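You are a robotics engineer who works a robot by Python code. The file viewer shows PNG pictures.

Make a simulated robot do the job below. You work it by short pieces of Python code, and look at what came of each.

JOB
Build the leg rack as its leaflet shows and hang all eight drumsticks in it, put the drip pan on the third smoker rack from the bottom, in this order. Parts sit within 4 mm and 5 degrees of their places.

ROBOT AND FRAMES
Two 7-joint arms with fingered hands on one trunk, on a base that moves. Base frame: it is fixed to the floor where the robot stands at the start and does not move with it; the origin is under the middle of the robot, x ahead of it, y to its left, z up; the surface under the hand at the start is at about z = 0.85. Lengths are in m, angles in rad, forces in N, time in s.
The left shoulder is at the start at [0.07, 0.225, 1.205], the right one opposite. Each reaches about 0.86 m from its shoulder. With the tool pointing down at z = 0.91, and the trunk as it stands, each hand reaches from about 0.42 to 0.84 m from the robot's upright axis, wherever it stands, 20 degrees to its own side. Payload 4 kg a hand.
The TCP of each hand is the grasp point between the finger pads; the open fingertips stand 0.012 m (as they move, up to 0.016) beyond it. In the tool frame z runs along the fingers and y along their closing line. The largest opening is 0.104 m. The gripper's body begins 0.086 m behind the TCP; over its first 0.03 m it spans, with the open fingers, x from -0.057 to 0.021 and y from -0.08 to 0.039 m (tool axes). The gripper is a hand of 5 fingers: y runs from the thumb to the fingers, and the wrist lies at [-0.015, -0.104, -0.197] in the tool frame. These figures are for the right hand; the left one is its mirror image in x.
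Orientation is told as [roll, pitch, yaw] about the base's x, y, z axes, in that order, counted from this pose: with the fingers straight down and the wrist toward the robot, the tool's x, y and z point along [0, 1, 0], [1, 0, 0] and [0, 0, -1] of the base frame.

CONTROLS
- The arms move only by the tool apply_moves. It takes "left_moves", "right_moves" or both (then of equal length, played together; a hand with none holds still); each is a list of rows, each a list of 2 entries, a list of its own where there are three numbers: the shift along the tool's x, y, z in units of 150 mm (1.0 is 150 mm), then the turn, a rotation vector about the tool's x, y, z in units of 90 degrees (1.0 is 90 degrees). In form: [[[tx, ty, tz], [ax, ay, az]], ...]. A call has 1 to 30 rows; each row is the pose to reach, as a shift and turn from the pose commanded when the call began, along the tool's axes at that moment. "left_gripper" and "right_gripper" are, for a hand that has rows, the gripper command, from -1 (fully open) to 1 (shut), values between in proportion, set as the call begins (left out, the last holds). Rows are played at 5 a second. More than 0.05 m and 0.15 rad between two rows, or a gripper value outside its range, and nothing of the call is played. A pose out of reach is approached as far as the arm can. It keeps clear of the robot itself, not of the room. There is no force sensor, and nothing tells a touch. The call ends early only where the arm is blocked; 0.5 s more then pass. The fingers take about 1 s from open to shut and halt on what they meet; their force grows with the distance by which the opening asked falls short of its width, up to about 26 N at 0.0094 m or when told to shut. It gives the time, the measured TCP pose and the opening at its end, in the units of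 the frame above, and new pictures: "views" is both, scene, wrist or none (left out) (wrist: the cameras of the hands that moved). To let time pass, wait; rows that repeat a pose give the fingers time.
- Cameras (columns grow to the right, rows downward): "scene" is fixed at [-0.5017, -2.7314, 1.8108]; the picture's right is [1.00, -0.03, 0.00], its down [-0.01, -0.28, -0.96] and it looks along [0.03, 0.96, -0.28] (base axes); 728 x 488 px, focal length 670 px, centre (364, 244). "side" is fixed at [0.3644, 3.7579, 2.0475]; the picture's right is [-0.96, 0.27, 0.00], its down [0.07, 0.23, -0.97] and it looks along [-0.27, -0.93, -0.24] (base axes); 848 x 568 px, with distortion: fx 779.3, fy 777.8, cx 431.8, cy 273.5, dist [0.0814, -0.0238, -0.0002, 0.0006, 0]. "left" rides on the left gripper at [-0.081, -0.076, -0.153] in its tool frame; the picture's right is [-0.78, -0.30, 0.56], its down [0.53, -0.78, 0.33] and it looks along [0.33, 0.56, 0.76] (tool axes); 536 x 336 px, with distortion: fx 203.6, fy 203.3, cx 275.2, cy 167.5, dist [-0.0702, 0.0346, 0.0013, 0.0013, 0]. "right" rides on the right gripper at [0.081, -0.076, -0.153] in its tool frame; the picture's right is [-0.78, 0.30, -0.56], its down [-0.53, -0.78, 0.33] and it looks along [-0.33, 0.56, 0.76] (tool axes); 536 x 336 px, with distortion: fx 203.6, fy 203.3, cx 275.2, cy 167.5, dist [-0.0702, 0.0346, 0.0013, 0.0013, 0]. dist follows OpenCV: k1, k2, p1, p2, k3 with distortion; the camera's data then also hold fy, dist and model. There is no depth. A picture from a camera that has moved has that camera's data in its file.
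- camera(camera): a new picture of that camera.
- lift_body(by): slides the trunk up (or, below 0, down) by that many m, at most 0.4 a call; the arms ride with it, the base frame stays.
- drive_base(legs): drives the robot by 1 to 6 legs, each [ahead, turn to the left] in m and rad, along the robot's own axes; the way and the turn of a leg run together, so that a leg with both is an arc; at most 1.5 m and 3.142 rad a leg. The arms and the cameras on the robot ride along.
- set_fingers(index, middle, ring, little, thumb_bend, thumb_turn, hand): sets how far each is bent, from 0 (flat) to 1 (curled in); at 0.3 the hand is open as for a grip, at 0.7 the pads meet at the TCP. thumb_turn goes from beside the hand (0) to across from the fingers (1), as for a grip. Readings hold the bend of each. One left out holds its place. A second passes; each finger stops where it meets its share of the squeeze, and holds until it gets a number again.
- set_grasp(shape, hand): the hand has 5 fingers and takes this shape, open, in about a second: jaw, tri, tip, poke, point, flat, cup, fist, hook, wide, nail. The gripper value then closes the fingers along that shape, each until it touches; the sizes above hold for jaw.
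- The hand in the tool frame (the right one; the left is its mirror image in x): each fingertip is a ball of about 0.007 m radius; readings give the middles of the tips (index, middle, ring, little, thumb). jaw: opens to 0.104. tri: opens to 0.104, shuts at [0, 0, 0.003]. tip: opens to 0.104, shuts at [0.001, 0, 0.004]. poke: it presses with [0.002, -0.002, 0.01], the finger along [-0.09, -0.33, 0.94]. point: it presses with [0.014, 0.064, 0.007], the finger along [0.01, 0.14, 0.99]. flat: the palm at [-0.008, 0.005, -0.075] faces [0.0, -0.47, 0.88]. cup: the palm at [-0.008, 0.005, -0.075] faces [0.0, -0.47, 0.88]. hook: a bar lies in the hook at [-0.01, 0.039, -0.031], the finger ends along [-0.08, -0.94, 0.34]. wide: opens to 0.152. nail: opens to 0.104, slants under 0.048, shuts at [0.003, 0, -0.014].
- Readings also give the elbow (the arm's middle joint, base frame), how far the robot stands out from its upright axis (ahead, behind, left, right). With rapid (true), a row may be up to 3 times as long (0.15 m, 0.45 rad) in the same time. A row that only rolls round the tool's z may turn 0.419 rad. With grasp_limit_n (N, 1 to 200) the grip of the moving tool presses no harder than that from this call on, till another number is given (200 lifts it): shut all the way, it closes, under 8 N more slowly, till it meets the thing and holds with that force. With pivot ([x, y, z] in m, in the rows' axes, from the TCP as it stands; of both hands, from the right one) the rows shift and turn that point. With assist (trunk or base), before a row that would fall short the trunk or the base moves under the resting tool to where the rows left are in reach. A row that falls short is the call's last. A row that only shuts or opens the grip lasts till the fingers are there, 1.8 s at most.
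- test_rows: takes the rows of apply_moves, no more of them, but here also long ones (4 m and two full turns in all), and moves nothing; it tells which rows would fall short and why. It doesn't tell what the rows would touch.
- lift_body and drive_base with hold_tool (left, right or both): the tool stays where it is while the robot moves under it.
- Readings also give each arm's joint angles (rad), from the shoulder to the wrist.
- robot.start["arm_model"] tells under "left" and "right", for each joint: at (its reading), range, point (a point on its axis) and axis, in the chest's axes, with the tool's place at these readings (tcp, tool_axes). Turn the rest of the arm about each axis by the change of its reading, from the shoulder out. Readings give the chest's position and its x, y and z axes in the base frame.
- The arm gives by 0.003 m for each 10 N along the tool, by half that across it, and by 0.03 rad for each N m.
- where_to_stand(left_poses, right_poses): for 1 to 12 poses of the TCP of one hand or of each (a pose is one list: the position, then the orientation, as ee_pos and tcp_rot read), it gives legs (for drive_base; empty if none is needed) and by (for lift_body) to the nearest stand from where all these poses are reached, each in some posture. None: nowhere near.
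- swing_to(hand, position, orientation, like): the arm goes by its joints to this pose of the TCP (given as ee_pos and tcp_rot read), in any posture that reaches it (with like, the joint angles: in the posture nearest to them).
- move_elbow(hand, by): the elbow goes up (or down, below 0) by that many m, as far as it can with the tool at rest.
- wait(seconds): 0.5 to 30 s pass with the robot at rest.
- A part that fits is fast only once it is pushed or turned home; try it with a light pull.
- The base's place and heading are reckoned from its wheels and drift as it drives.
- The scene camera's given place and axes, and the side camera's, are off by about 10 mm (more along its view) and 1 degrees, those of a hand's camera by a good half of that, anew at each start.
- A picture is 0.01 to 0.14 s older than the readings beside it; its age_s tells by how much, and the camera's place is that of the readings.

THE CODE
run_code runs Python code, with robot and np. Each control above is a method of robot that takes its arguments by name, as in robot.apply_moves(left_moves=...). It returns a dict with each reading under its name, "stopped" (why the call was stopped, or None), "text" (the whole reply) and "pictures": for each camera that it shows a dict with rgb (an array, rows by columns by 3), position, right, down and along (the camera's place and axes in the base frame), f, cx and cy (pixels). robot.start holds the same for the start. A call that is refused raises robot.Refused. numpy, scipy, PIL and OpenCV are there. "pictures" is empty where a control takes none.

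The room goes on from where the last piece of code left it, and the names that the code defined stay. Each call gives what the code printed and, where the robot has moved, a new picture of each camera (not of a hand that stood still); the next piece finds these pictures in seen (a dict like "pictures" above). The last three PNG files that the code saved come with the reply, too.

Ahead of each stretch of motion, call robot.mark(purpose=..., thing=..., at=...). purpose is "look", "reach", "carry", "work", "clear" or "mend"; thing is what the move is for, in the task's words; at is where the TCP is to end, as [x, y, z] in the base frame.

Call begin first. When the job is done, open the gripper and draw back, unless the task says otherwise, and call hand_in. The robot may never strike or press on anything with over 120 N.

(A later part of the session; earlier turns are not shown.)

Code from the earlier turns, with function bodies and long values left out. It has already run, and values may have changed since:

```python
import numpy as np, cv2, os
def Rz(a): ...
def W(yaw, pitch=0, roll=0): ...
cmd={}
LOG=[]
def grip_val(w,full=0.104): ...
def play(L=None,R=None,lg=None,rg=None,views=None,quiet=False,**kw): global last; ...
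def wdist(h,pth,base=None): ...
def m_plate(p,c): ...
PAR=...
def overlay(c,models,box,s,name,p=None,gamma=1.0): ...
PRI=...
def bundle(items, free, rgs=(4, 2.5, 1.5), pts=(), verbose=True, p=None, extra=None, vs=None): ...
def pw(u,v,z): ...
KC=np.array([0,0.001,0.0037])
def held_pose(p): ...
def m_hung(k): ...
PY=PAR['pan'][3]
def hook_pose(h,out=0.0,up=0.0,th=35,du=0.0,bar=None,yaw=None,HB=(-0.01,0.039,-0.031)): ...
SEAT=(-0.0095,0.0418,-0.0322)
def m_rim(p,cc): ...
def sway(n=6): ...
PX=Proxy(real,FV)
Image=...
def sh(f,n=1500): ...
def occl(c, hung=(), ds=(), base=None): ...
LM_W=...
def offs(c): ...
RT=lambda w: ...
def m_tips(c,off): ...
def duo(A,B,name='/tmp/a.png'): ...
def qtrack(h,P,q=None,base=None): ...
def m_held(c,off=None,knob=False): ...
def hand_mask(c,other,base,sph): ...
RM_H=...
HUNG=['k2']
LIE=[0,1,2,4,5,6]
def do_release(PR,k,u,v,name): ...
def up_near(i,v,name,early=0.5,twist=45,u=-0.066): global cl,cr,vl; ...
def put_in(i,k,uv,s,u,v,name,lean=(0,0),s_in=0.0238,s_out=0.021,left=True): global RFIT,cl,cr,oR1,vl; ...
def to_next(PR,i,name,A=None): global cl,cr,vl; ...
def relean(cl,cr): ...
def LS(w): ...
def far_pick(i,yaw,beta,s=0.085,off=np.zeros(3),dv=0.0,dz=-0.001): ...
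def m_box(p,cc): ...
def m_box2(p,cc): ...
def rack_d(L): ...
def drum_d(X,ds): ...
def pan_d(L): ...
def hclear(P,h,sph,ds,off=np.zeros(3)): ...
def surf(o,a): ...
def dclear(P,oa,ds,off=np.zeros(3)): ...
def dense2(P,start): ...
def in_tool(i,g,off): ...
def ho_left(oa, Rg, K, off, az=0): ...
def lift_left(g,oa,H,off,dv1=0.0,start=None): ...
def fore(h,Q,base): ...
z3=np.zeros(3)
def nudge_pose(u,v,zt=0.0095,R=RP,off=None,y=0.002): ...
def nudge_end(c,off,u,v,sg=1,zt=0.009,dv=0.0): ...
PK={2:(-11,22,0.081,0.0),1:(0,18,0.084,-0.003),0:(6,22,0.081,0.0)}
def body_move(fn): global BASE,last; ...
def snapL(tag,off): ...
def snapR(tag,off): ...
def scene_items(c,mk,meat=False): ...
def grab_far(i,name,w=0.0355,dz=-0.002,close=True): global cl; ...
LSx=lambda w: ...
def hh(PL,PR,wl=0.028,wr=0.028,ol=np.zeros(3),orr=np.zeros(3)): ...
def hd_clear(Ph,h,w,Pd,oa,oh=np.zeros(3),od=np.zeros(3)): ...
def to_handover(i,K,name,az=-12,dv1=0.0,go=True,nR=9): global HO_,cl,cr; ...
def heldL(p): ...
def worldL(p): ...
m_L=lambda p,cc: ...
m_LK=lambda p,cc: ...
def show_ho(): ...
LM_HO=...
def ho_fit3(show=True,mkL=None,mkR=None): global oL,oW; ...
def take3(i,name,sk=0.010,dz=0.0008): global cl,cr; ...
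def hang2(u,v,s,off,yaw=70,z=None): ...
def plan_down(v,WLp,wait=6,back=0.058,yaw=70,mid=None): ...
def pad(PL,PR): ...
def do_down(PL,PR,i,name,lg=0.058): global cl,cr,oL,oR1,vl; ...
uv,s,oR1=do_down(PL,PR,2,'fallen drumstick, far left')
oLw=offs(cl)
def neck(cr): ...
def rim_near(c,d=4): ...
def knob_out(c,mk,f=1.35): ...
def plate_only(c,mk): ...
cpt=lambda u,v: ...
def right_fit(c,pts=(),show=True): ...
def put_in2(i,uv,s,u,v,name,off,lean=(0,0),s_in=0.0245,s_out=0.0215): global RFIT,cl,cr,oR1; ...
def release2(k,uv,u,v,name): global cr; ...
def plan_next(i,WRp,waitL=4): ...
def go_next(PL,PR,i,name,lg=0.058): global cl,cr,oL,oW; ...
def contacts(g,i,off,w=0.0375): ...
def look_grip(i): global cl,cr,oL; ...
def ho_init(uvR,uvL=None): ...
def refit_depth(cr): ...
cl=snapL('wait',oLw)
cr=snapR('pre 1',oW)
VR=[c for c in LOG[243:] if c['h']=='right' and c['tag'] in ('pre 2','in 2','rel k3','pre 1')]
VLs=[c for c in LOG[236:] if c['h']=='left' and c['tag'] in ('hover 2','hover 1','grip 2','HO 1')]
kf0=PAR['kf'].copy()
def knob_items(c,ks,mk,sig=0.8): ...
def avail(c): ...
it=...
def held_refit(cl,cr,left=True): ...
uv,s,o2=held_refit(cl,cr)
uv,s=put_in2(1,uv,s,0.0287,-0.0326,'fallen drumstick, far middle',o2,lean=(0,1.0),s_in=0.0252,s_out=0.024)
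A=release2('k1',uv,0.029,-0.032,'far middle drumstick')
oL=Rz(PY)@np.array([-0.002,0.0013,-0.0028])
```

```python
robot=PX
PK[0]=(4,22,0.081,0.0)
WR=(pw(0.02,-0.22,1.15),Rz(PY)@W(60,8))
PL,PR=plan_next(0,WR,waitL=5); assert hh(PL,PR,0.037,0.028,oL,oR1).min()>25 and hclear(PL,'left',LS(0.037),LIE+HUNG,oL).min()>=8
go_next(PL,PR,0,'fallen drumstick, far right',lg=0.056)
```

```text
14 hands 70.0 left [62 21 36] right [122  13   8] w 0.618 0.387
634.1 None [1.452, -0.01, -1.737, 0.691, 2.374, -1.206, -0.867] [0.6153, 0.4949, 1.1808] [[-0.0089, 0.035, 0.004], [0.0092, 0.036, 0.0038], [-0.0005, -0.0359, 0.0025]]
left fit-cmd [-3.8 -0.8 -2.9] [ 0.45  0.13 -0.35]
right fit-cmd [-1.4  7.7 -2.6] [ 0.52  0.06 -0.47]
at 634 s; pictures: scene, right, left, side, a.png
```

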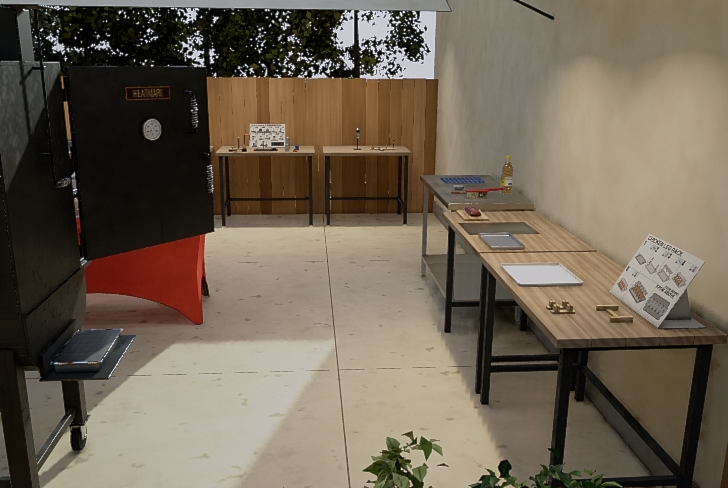

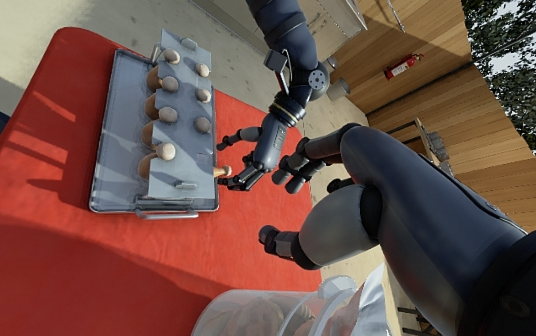

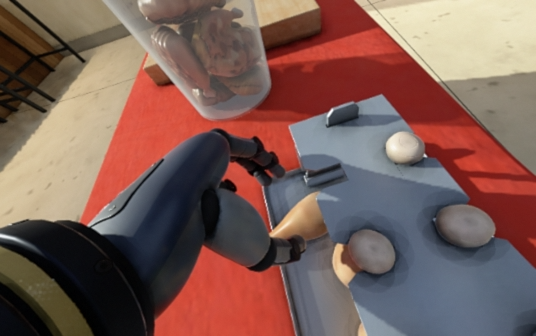

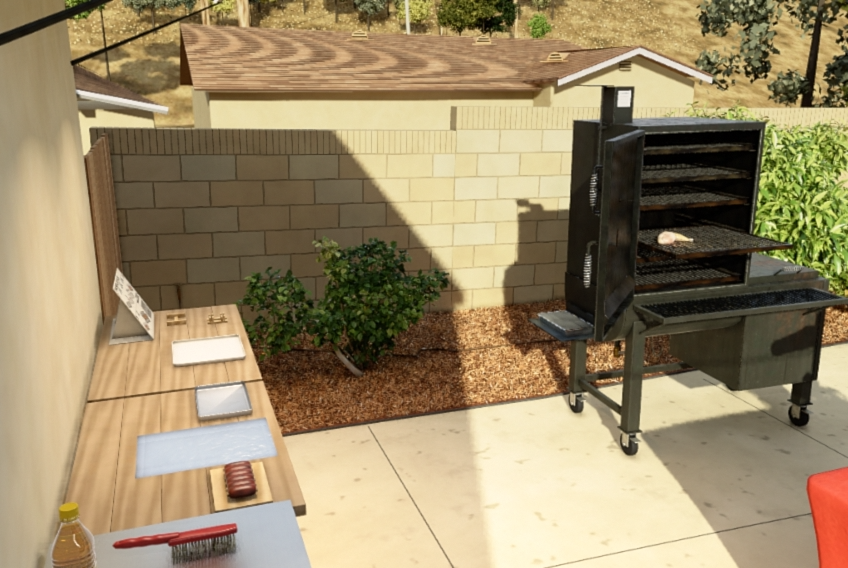

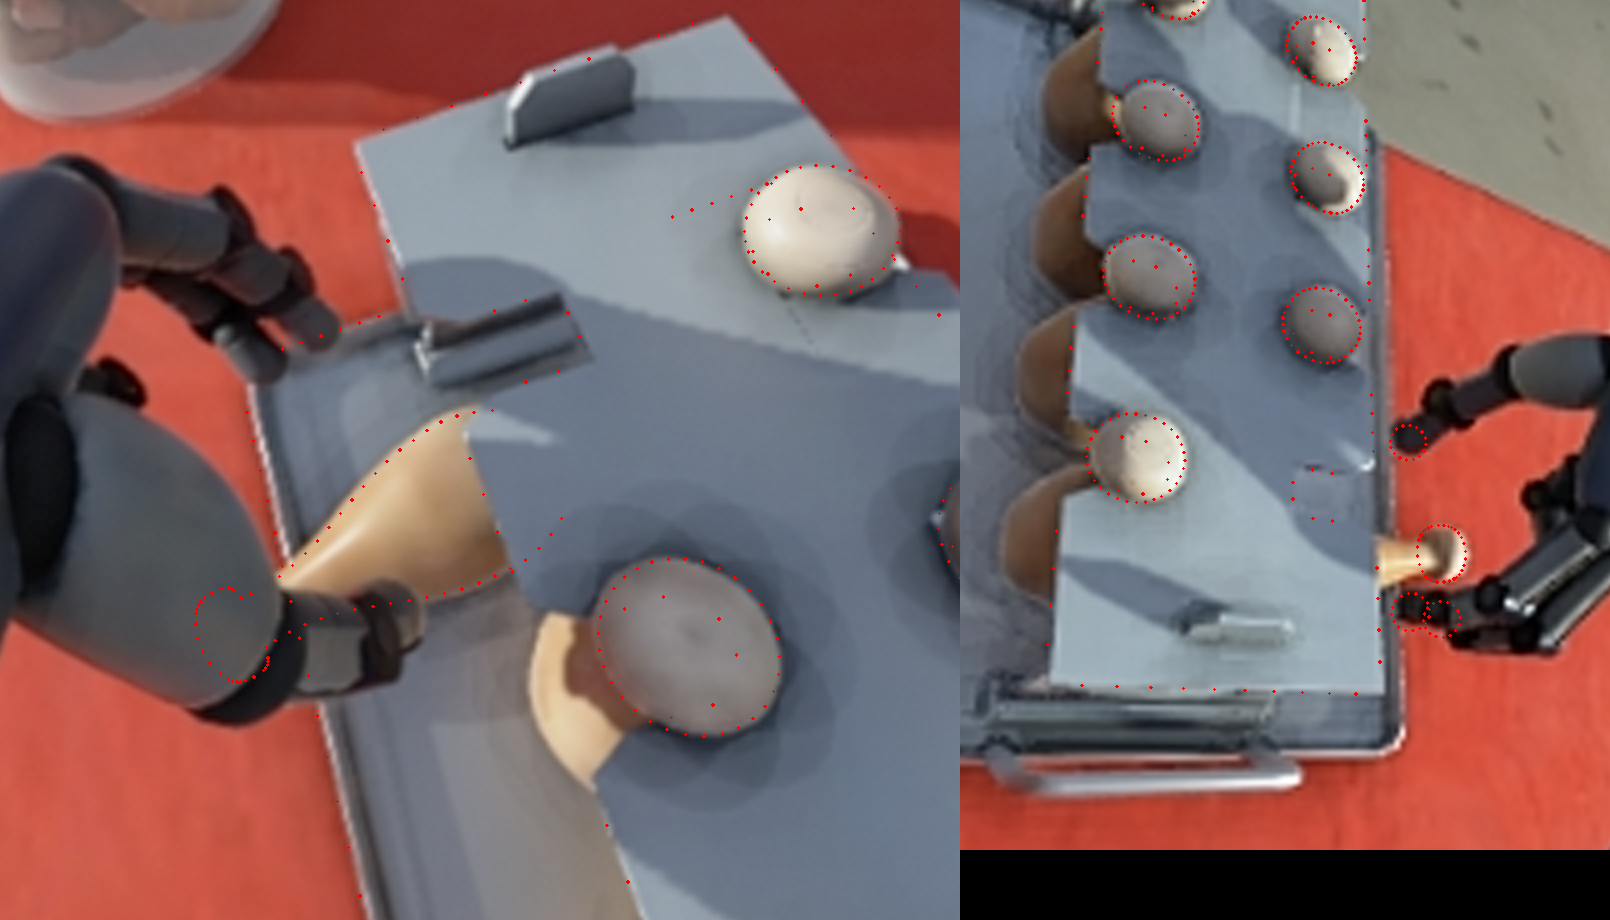

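```python
robot=PX
oL=Rz(PY)@np.array([-0.0032,-0.0002,-0.0028]); oL0=oL.copy()
sp,t=grab_far(0,'fallen drumstick, far right'); LIE.remove(0)
look_grip(0); oL=oL0; OA=in_tool(0,cmd['left'],oL); print(OA)
K=pw(0.085,-0.07,1.118)
for az in (0,-12,-25):
    H=ho_left(OA,None,K,z3,az); s_=''
    for yaw in (62,70,78):
        RK=Rz(PY)@W(yaw,3); T=(K-RK@KC,RK); s_+=' | yaw %d: %d'%(yaw,hh([H],[T],0.028)[0])
    P2=lift_left(cmd['left'],OA,ho_left(OA,None,K,oL,az),oL); Q,E,EL=qtrack('left',P2)
    print(az,s_,len(P2),hclear(P2,'left',LS(0.028),LIE+HUNG,oL).min(0),dclear(dense2(P2,cmd['left']),OA,LIE+HUNG,oL)[3:].min(0),Q[-1].round(2),E.max().round(3),wdist('left',P2).max().round(3),EL[-1].round(2))
```

```text
[[57 42 31 21 13 10]
 [22 19 13 11  9  7]
 [32 22 13  8  5  4]] [40 25 14  6  4  4]
636.8 [[-0.0082, 0.031, 0.0043], [0.0097, 0.028, 0.0045], [0.001, -0.0281, 0.0026]] span 0.0576 0.0436
left fit-cmd [-3.1  0.6 -4. ] [ 0.52  0.28 -0.32]
(array([ 0.0744, -0.0116, -0.0264]), array([-0.9274,  0.1429,  0.3458]))
0  | yaw 62: 2 | yaw 70: 6 | yaw 78: 9 17 [13 10 10] [11 10 21] [ 1.84  0.26 -2.11  1.99  0.15 -0.92  0.5 ] 0.0 0.609 [0.59 0.58 1.3 ]
-12  | yaw 62: 7 | yaw 70: 10 | yaw 78: 14 18 [13 10 10] [10 10 21] [ 1.64  0.45 -1.91  1.98  0.15 -0.65  0.13] 0.0 0.61 [0.58 0.64 1.24]
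-25  | yaw 62: 12 | yaw 70: 16 | yaw 78: 19 18 [13 11 10] [10 10 21] [ 1.51  0.56 -1.75  1.91  0.49 -0.34 -0.43] 0.0 0.61 [0.56 0.67 1.21]
at 637 s; pictures: scene, left, side, a.png
```

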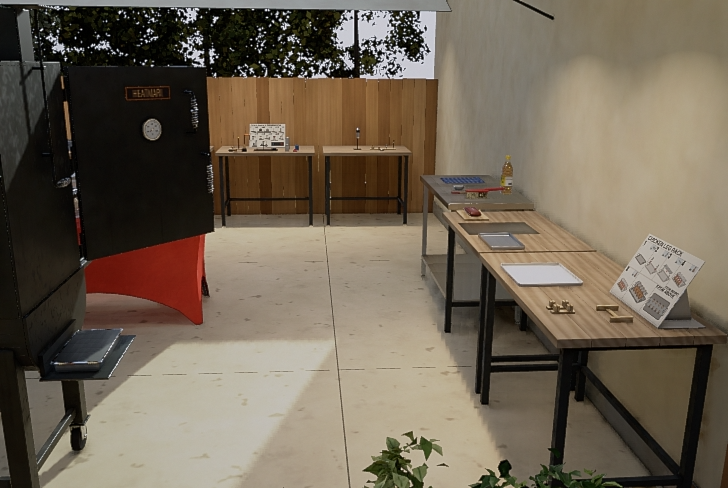

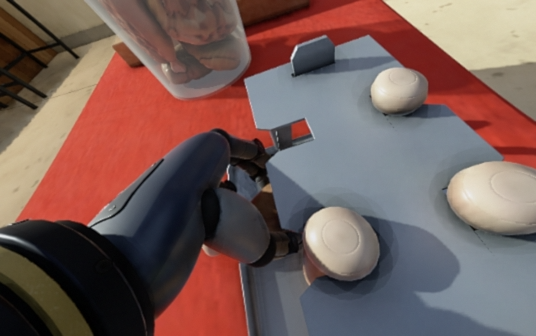

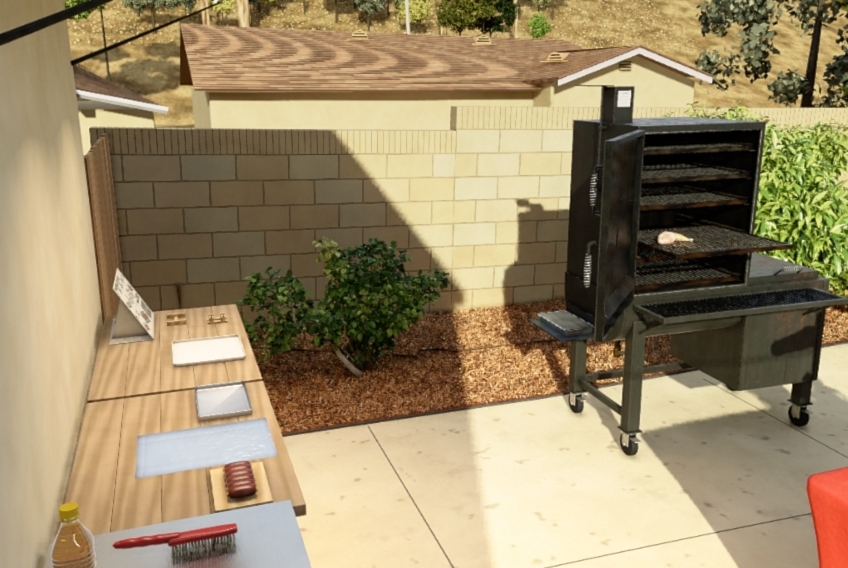

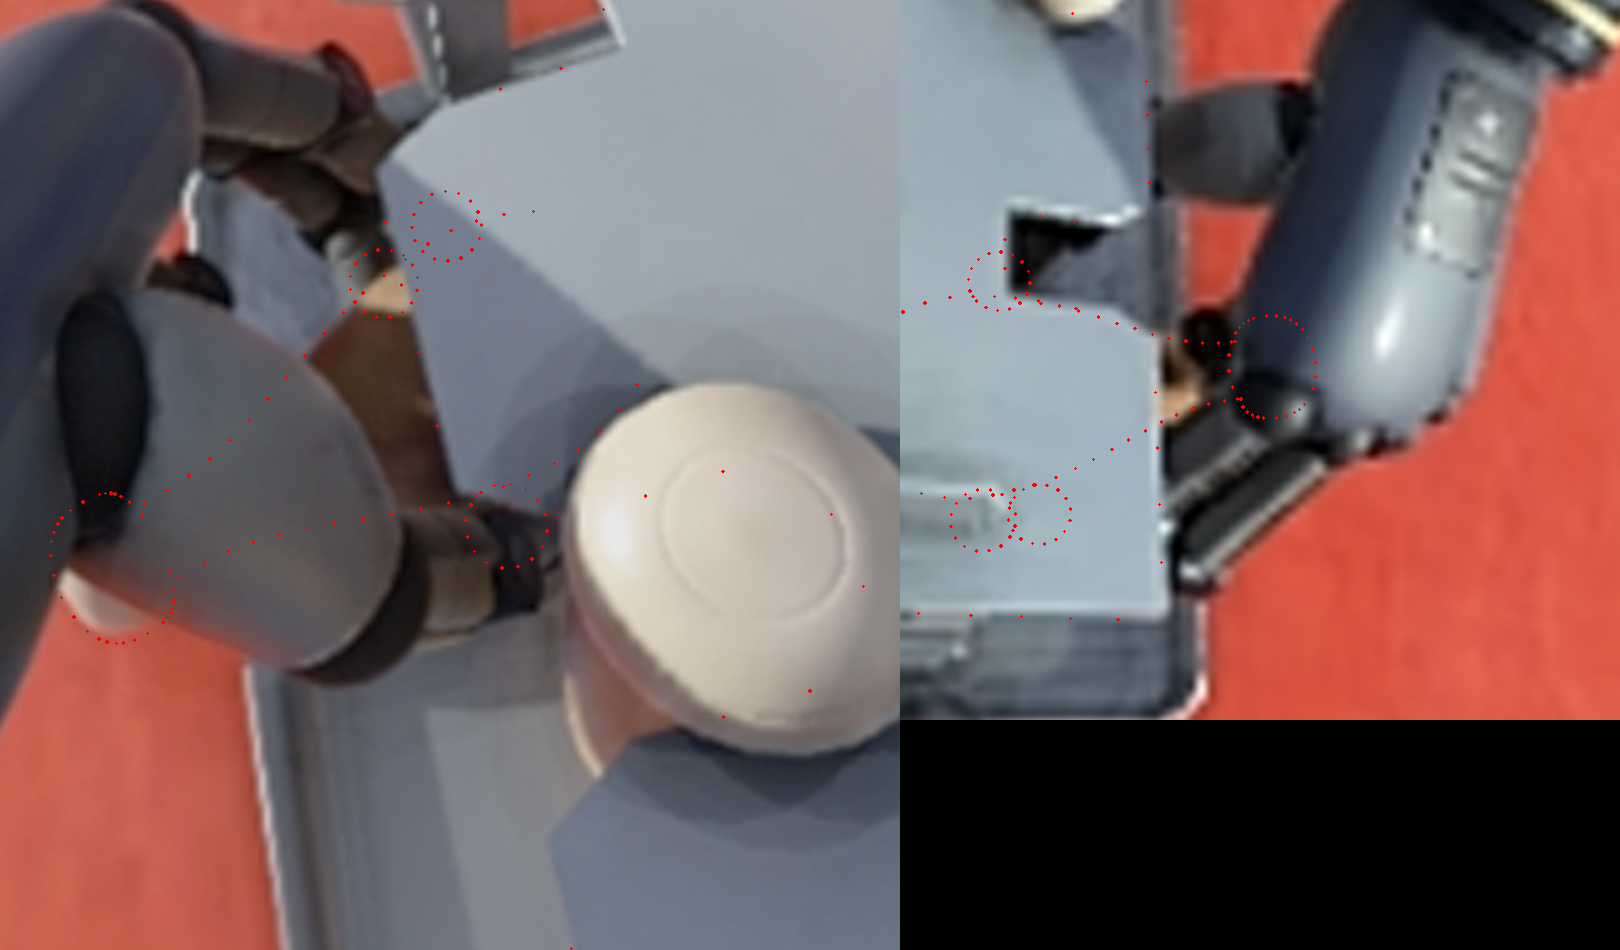

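```python
robot=PX
YW=78
to_handover(0,K,'fallen drumstick, far right',az=-17)
ho_fit3()
```

```text
18 hand [13 10 10] drum [10 10 21] hands [156. 153. 150. 148. 134. 121. 111. 104.  99.  95.  84.  66.  45.  27.  25.  37.  43.  46.  47.] right-drum 25.0 take [16.]
641.8 None [[-0.0092, 0.0305, 0.0038], [0.0083, 0.0276, 0.0044], [0.001, -0.0281, 0.0026]] 0.0421 [1.55, 0.517, -1.794, 1.972, 0.262, -0.545, -0.106] [1.724, 0.604, -1.37, 1.473, 1.932, -1.258, -0.483]
{267: (242, 0.34), 266: (201, 0.31)} []
hL [-0.0059  0.0003  0.0037  0.1096  0.4389] sd [0.4 0.3 0.5 5.4 8.3]
left fit-cmd [-2.6  0.4 -1.8] [-0.01  0.07  0.03]
right fit-cmd [-4.   4.3 -3.2] [ 0.27 -0.55 -0.53]
knob-K [-4.1 -0.8 -0.7] lean [3.7 1.4]
at 642 s; pictures: scene, right, left, side, b.png, a.png
```

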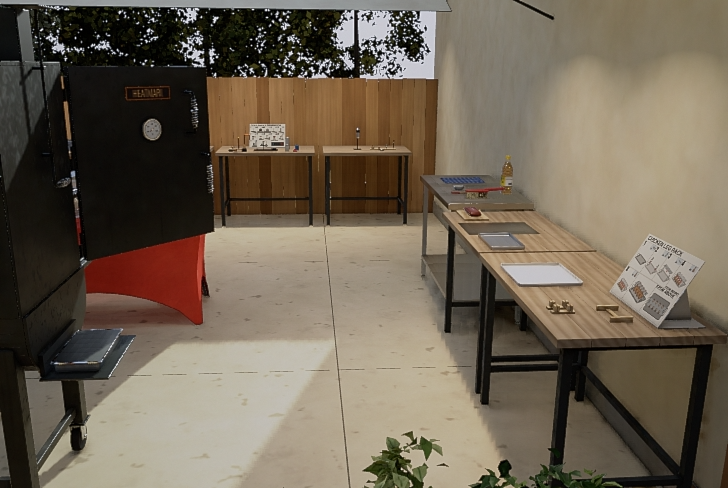

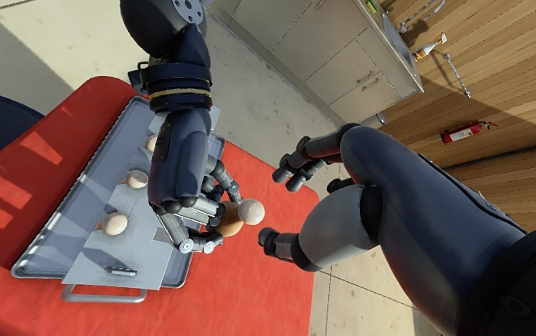

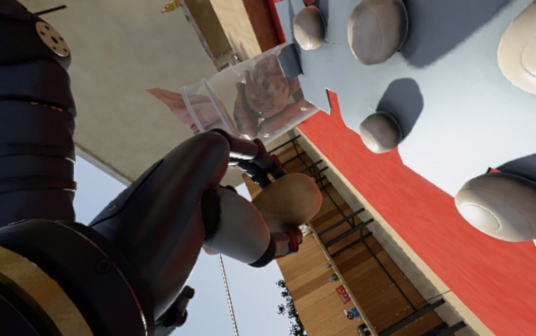

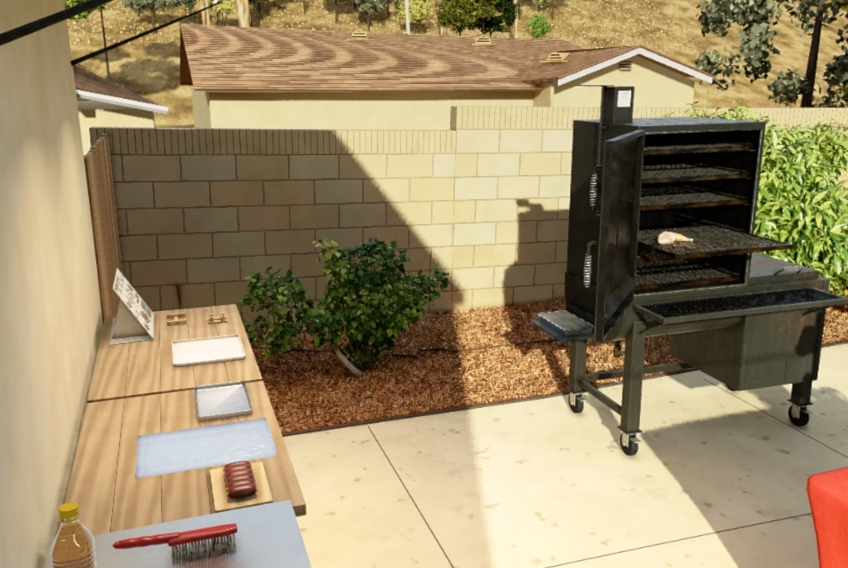

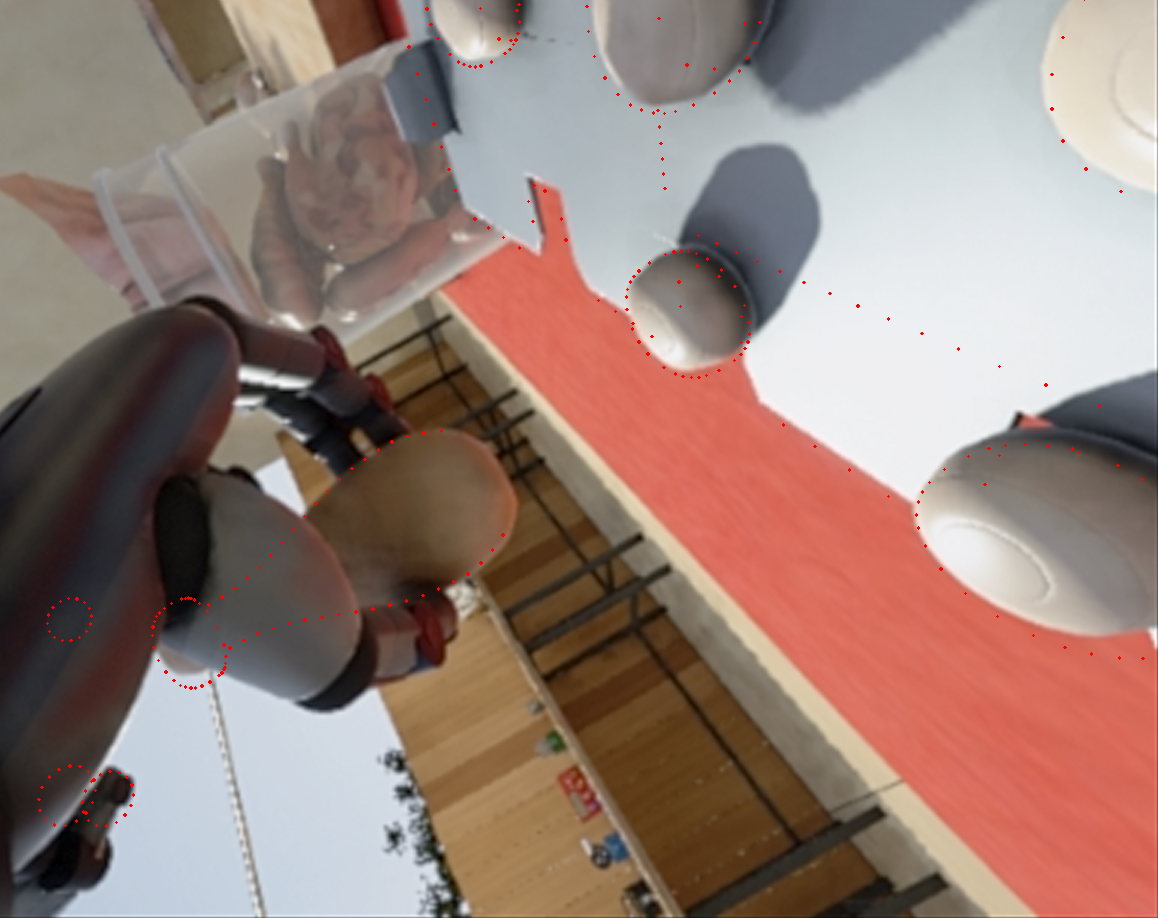

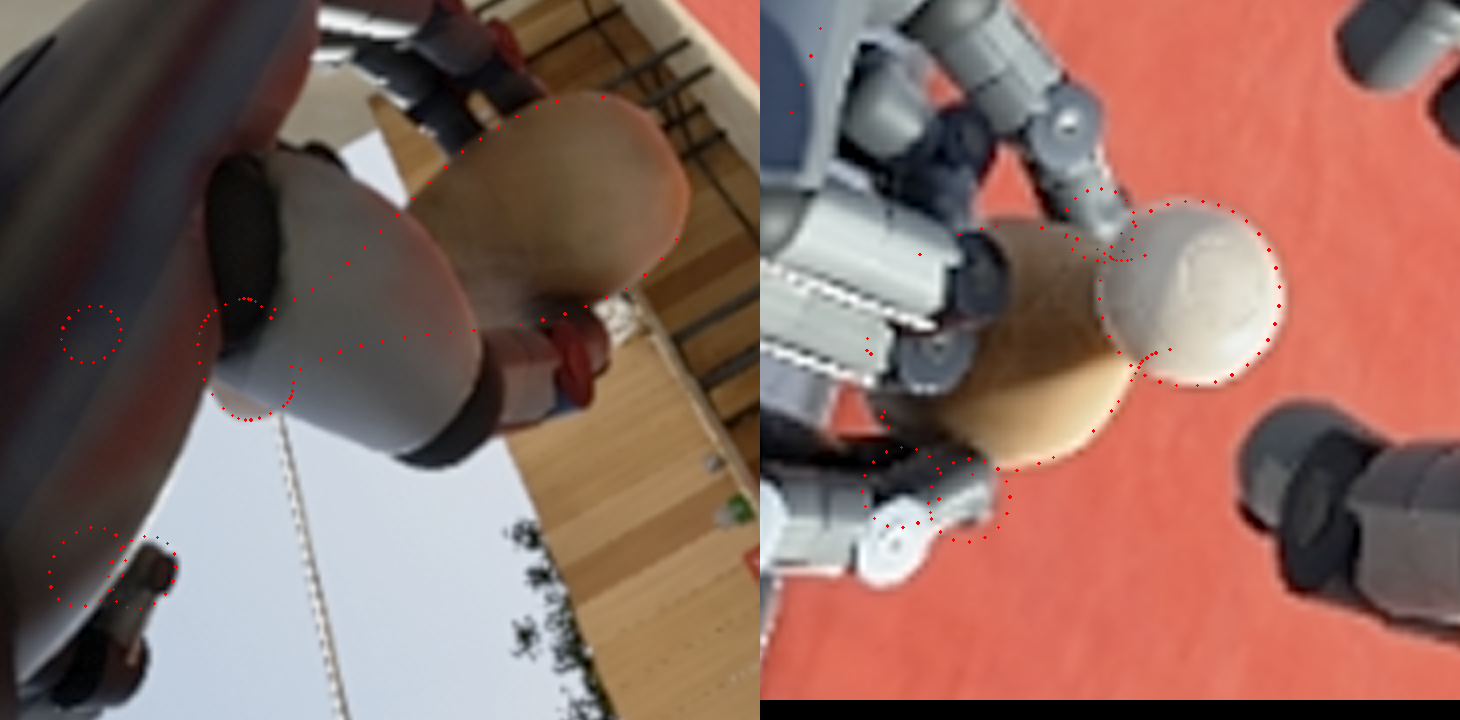

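```python
robot=PX
sp,t=take3(0,'fallen drumstick, far right',dz=0.0008,sk=0.0095)
oW=Rz(PY)@np.array([-0.0025,0.005,-0.0022])
WL=(pw(0.02,0.12,1.06),Rz(PY)@W(-35,15))
PL,PR=plan_down(-0.096,WL,wait=7)
print(qtrack('left',PL)[0][::3].round(2))
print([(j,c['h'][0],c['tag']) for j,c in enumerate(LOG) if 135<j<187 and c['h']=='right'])
sh(sway,900); sh(hook_pose,700); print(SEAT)
```

```text
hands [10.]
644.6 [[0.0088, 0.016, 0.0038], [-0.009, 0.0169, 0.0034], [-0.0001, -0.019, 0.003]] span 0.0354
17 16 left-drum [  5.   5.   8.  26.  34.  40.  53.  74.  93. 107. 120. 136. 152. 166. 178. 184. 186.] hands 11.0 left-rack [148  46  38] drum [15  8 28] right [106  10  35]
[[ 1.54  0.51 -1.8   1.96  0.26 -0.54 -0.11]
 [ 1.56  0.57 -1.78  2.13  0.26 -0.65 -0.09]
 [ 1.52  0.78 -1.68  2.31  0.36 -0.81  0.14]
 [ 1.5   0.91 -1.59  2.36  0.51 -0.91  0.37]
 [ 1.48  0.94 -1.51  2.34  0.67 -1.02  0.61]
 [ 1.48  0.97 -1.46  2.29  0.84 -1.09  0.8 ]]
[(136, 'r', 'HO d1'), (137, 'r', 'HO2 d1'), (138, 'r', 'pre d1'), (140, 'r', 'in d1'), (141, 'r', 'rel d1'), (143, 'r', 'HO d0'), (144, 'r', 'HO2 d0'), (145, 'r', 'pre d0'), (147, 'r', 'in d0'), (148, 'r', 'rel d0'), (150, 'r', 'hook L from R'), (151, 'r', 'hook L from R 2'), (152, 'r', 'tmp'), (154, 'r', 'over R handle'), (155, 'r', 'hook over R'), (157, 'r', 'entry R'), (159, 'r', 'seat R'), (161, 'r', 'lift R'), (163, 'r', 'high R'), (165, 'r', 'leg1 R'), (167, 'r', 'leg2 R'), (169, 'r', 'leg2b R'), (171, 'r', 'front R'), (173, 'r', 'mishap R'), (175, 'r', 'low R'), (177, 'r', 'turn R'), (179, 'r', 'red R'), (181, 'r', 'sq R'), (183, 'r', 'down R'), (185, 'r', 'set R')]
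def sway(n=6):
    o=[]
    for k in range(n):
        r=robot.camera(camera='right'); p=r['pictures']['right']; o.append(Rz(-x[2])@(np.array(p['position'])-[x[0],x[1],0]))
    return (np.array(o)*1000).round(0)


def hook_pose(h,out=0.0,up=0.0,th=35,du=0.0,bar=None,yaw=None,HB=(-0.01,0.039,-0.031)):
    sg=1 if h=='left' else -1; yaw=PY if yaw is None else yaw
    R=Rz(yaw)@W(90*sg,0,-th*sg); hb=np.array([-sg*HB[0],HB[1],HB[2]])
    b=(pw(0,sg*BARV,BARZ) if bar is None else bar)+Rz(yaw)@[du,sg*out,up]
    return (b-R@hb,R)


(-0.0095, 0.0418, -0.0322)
at 645 s; pictures: scene, right, side, a.png
```

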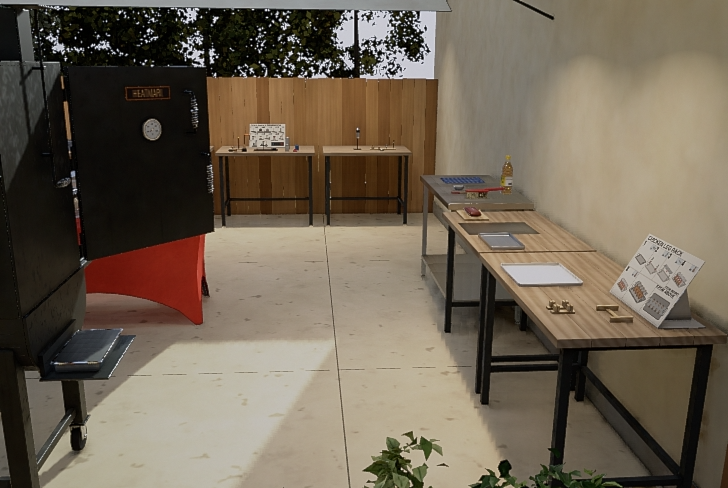

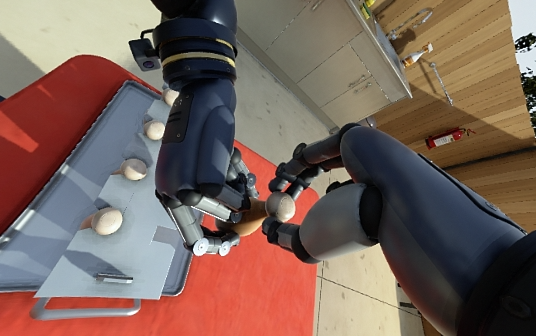

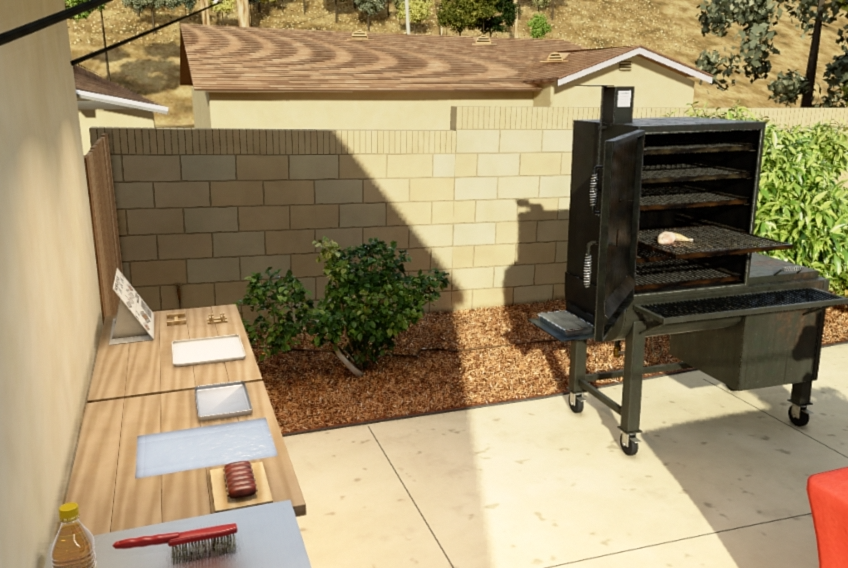

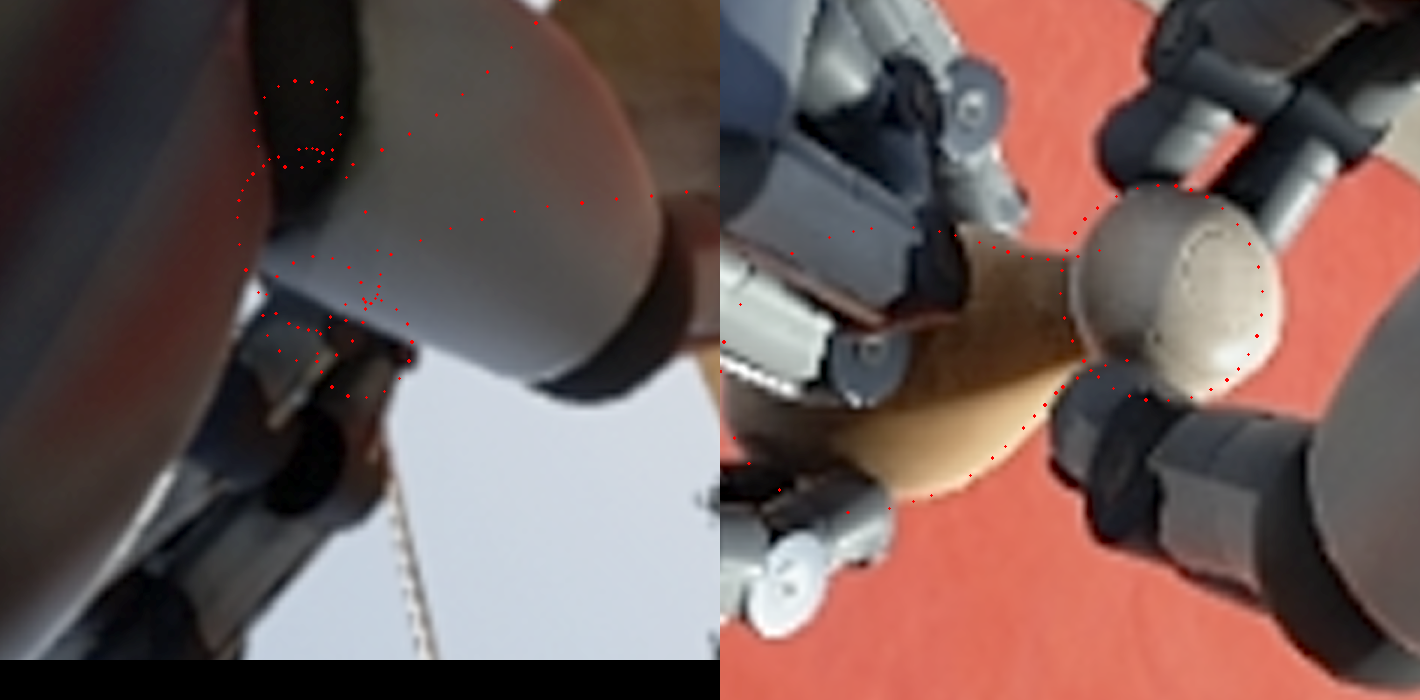

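```python
robot=PX
PAR['hD'][2]-=0.0025
PL,PR=plan_down(-0.096,WL,wait=7)
PL,PR=pad(PL,PR); robot.mark(purpose='carry',thing='fallen drumstick, far right',at=list(map(float,PR[-1][0])))
r=play(L=PL,R=PR,lg=grip_val(0.06),quiet=True); t=np.array(r['right_fingertips']); print(r['time_s'],r['stopped'],t[[0,1,4]].tolist(),'span',round((t[0,1]+t[1,1])/2-t[4,1],4))
cl=snapL('wait',oLw); cr=snapR('pre 0',oW); right_fit(cr,show=False)
bundle(scene_items(cl,hand_mask(cl,cr,LM_W,RT(0.018))),['v%d'%cl['id']],rgs=(4,2.5,1.5),vs=np.array([.003]*3+[.006]*3),verbose=False); oLw=offs(cl)
uv,s,o2=held_refit(cl,cr,left=False)
overlay(cr,[m_plate,m_rim,m_held(cr),m_held(cr,knob=True)]+[m_hung(k) for k in HUNG],(40,60,340,336),3.7,'/tmp/a.png',gamma=0.85)
overlay(cl,[m_plate,m_tips(cr,o2),m_held(cr),m_held(cr,knob=True)]+[m_hung(k) for k in HUNG],(180,20,480,280),3.7,'/tmp/b.png',gamma=0.75)
```

```text
17 16 left-drum [  5.   5.   7.  25.  33.  39.  52.  73.  93. 106. 120. 135. 152. 166. 178. 184. 186.] hands 11.0 left-rack [148  46  38] drum [15  8 28] right [103   8  34]
649.3 None [[0.0088, 0.0161, 0.0048], [-0.009, 0.0169, 0.0034], [-0.0001, -0.019, 0.003]] span 0.0355
right fit-cmd [-3.6  4.8 -3. ] [ 0.38 -0.57 -0.16]
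neck at u,v [ 65.  -96.1] plate top at s 23.7 lean [0.6 0.3] tips over plate [3.5, 6.0, 5.1]
left fit-cmd [ 1.4 -1.9 -7.7] [-0.11  0.2  -0.15]
hD [-0.0009 -0.0009 -0.0087  0.037   0.032 ] tips at s [14.4, 12.3, 11.1]
right fit-cmd [-3.6  4.8 -3. ] [ 0.38 -0.57 -0.16]
neck at u,v [ 65.7 -96.2] plate top at s 24.2 lean [2.2 2.3] tips over plate [3.5, 6.0, 5.1]
at 649 s; pictures: scene, right, left, side, a.png, b.png
```

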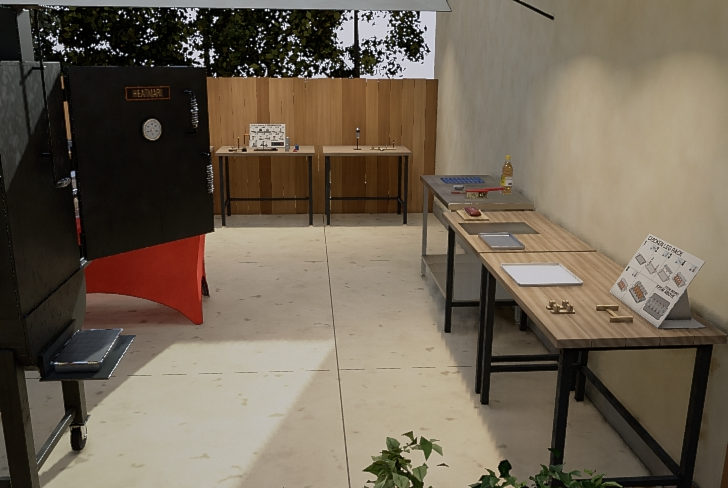

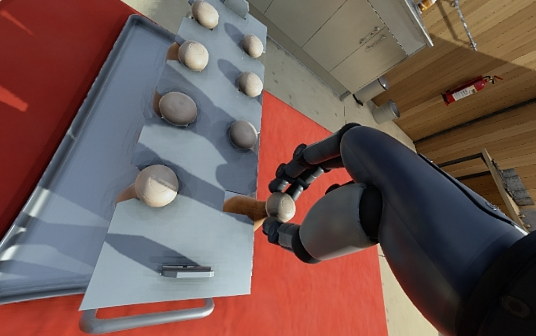

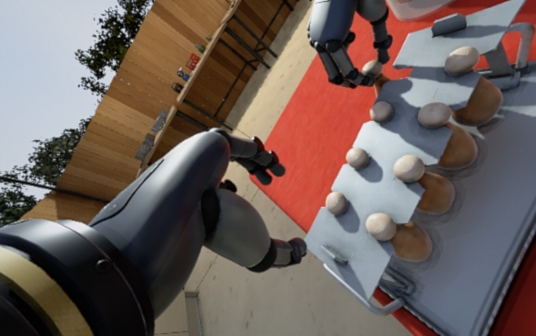

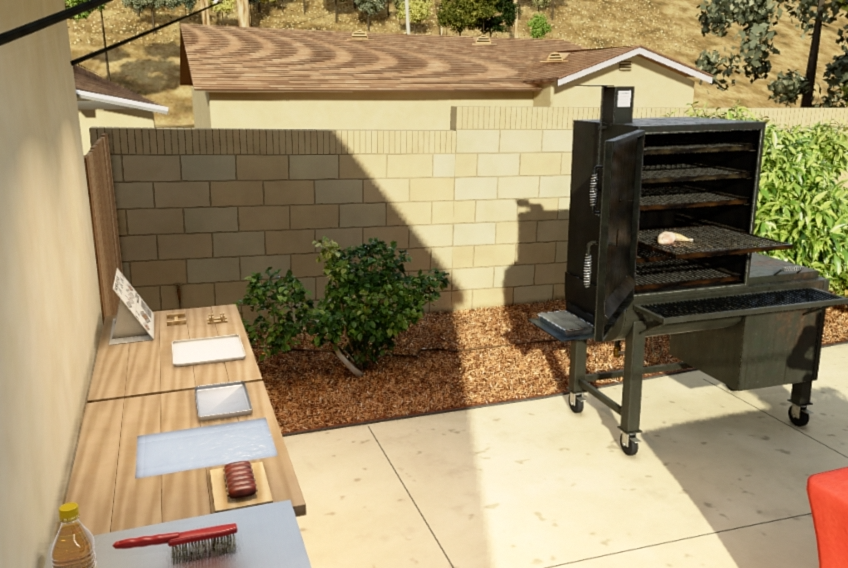

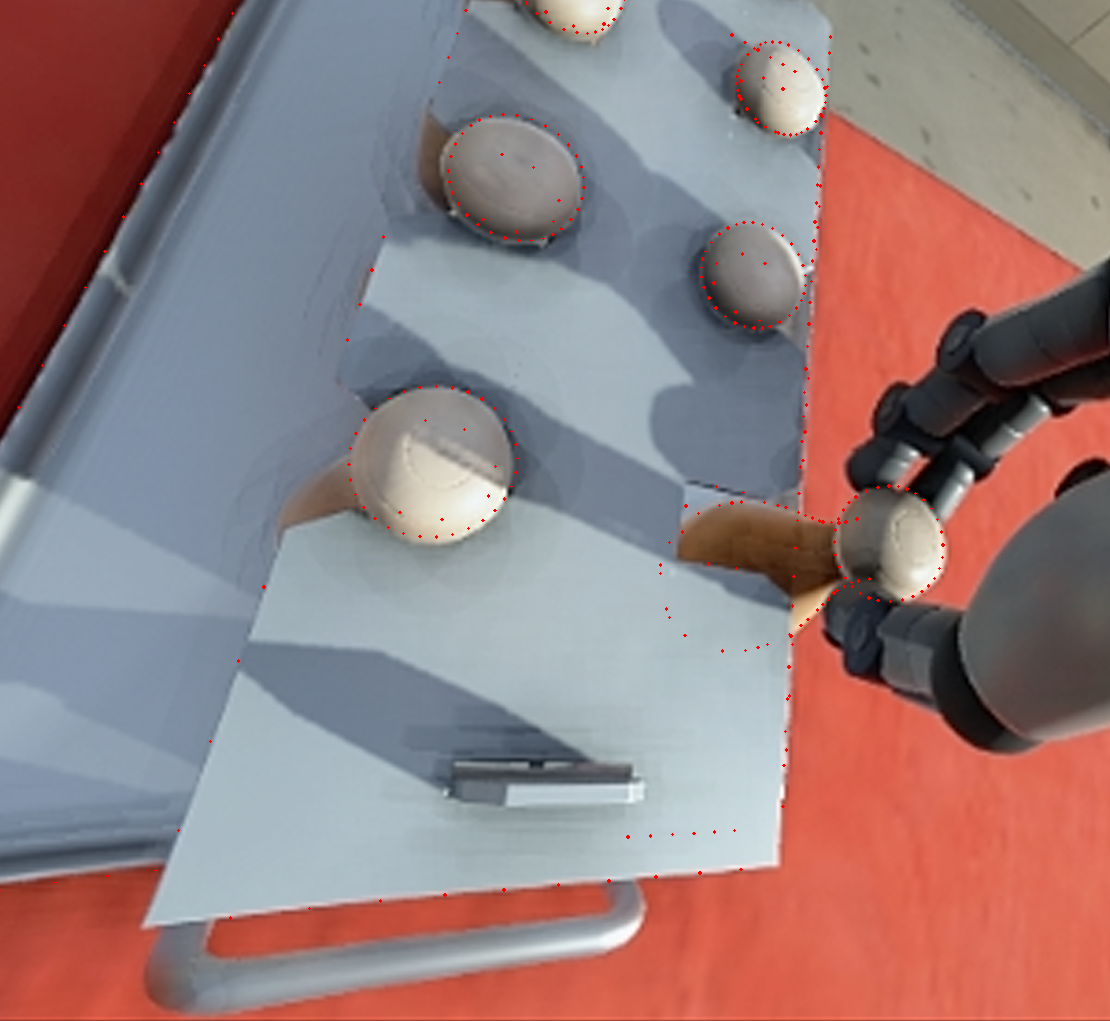

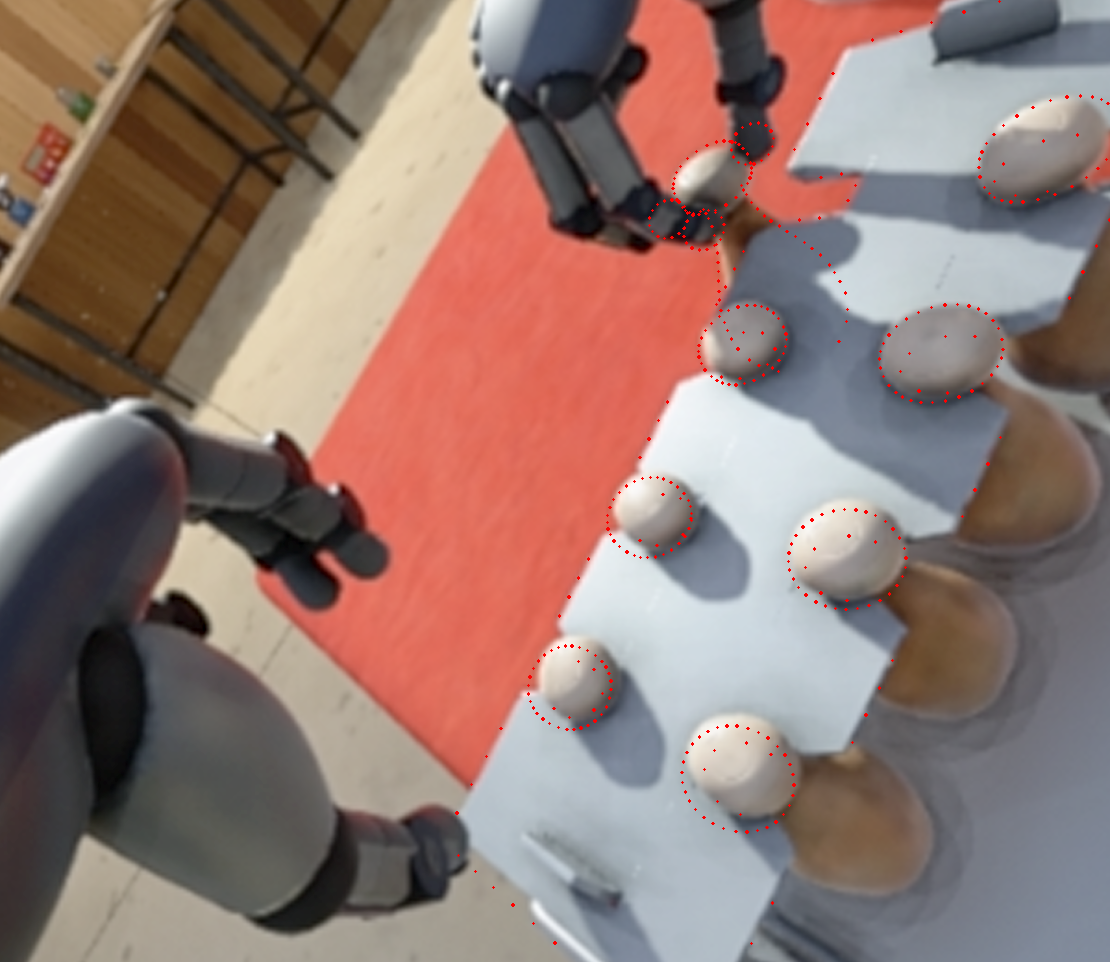

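```python
robot=PX
uv,s=put_in2(0,uv,s,0.028,-0.0962,'fallen drumstick, far right',o2,lean=(1,1),s_in=0.025,s_out=0.0235)
assert abs(uv[0]-0.029)<0.003 and abs(uv[1]+0.096)<0.0025
A=release2('k0',uv,0.029,-0.096,'far right drumstick'); A.save('/tmp/b.png')
ims=[]
for j in (161,163,165,167,169,171,173):
    ims.append(Image.fromarray(np.clip(LOG[j]['rgb'],0,255).astype(np.uint8)).crop((20,60,340,336)).resize((400,345)))
    print(j,LOG[j]['tag'],LOG[j]['chest'].round(3),LOG[j]['read'][0].round(3),LOG[j]['q'].round(2))
I=Image.new('RGB',(1600,690))
for k,im in enumerate(ims): I.paste(im,(400*(k%4),345*(k//4)))
I.save('/tmp/c.png')
```

```text
651.2 None [[0.0088, 0.0161, 0.0048], [-0.009, 0.0169, 0.0034], [-0.0001, -0.019, 0.003]] span 0.0355
right fit-cmd [-1.5  5.2 -3.8] [ 0.91 -0.28  0.  ]
neck at u,v [ 30.1 -95.7] plate top at s 22.7 lean [0.9 1.7] tips over plate [1.8, 4.0, 4.0]
k0 [ 29.7 -96.4   0. ]
161 lift R [0.134 0.27  1.343] [0.735 0.167 0.942] [ 1.05  0.55 -1.28  1.23  1.34 -1.31  2.13]
163 high R [0.135 0.269 1.444] [0.674 0.162 1.353] [ 1.59  0.74 -1.22  1.65  1.74 -1.76  2.51]
165 leg1 R [-0.216 -0.003  1.445] [0.055 0.476 1.354] [ 1.59  0.74 -1.23  1.64  1.74 -1.76  2.51]
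167 leg2 R [-0.545  1.189  1.444] [-0.84   1.644  1.364] [ 1.58  0.78 -1.21  1.7   1.76 -1.75  2.54]
169 leg2b R [-0.545  1.189  1.444] [-0.861  1.667  1.355] [ 1.58  0.78 -1.21  1.7   1.76 -1.75  2.54]
171 front R [-2.216  1.246  1.447] [-2.315  0.702  1.355] [ 1.54  0.76 -1.19  1.68  1.74 -1.74  2.51]
173 mishap R [-2.216  1.246  1.447] [-2.314  0.707  1.352] [ 1.54  0.76 -1.19  1.68  1.74 -1.74  2.51]
at 652 s; pictures: scene, right, side, a.png, b.png, c.png
```

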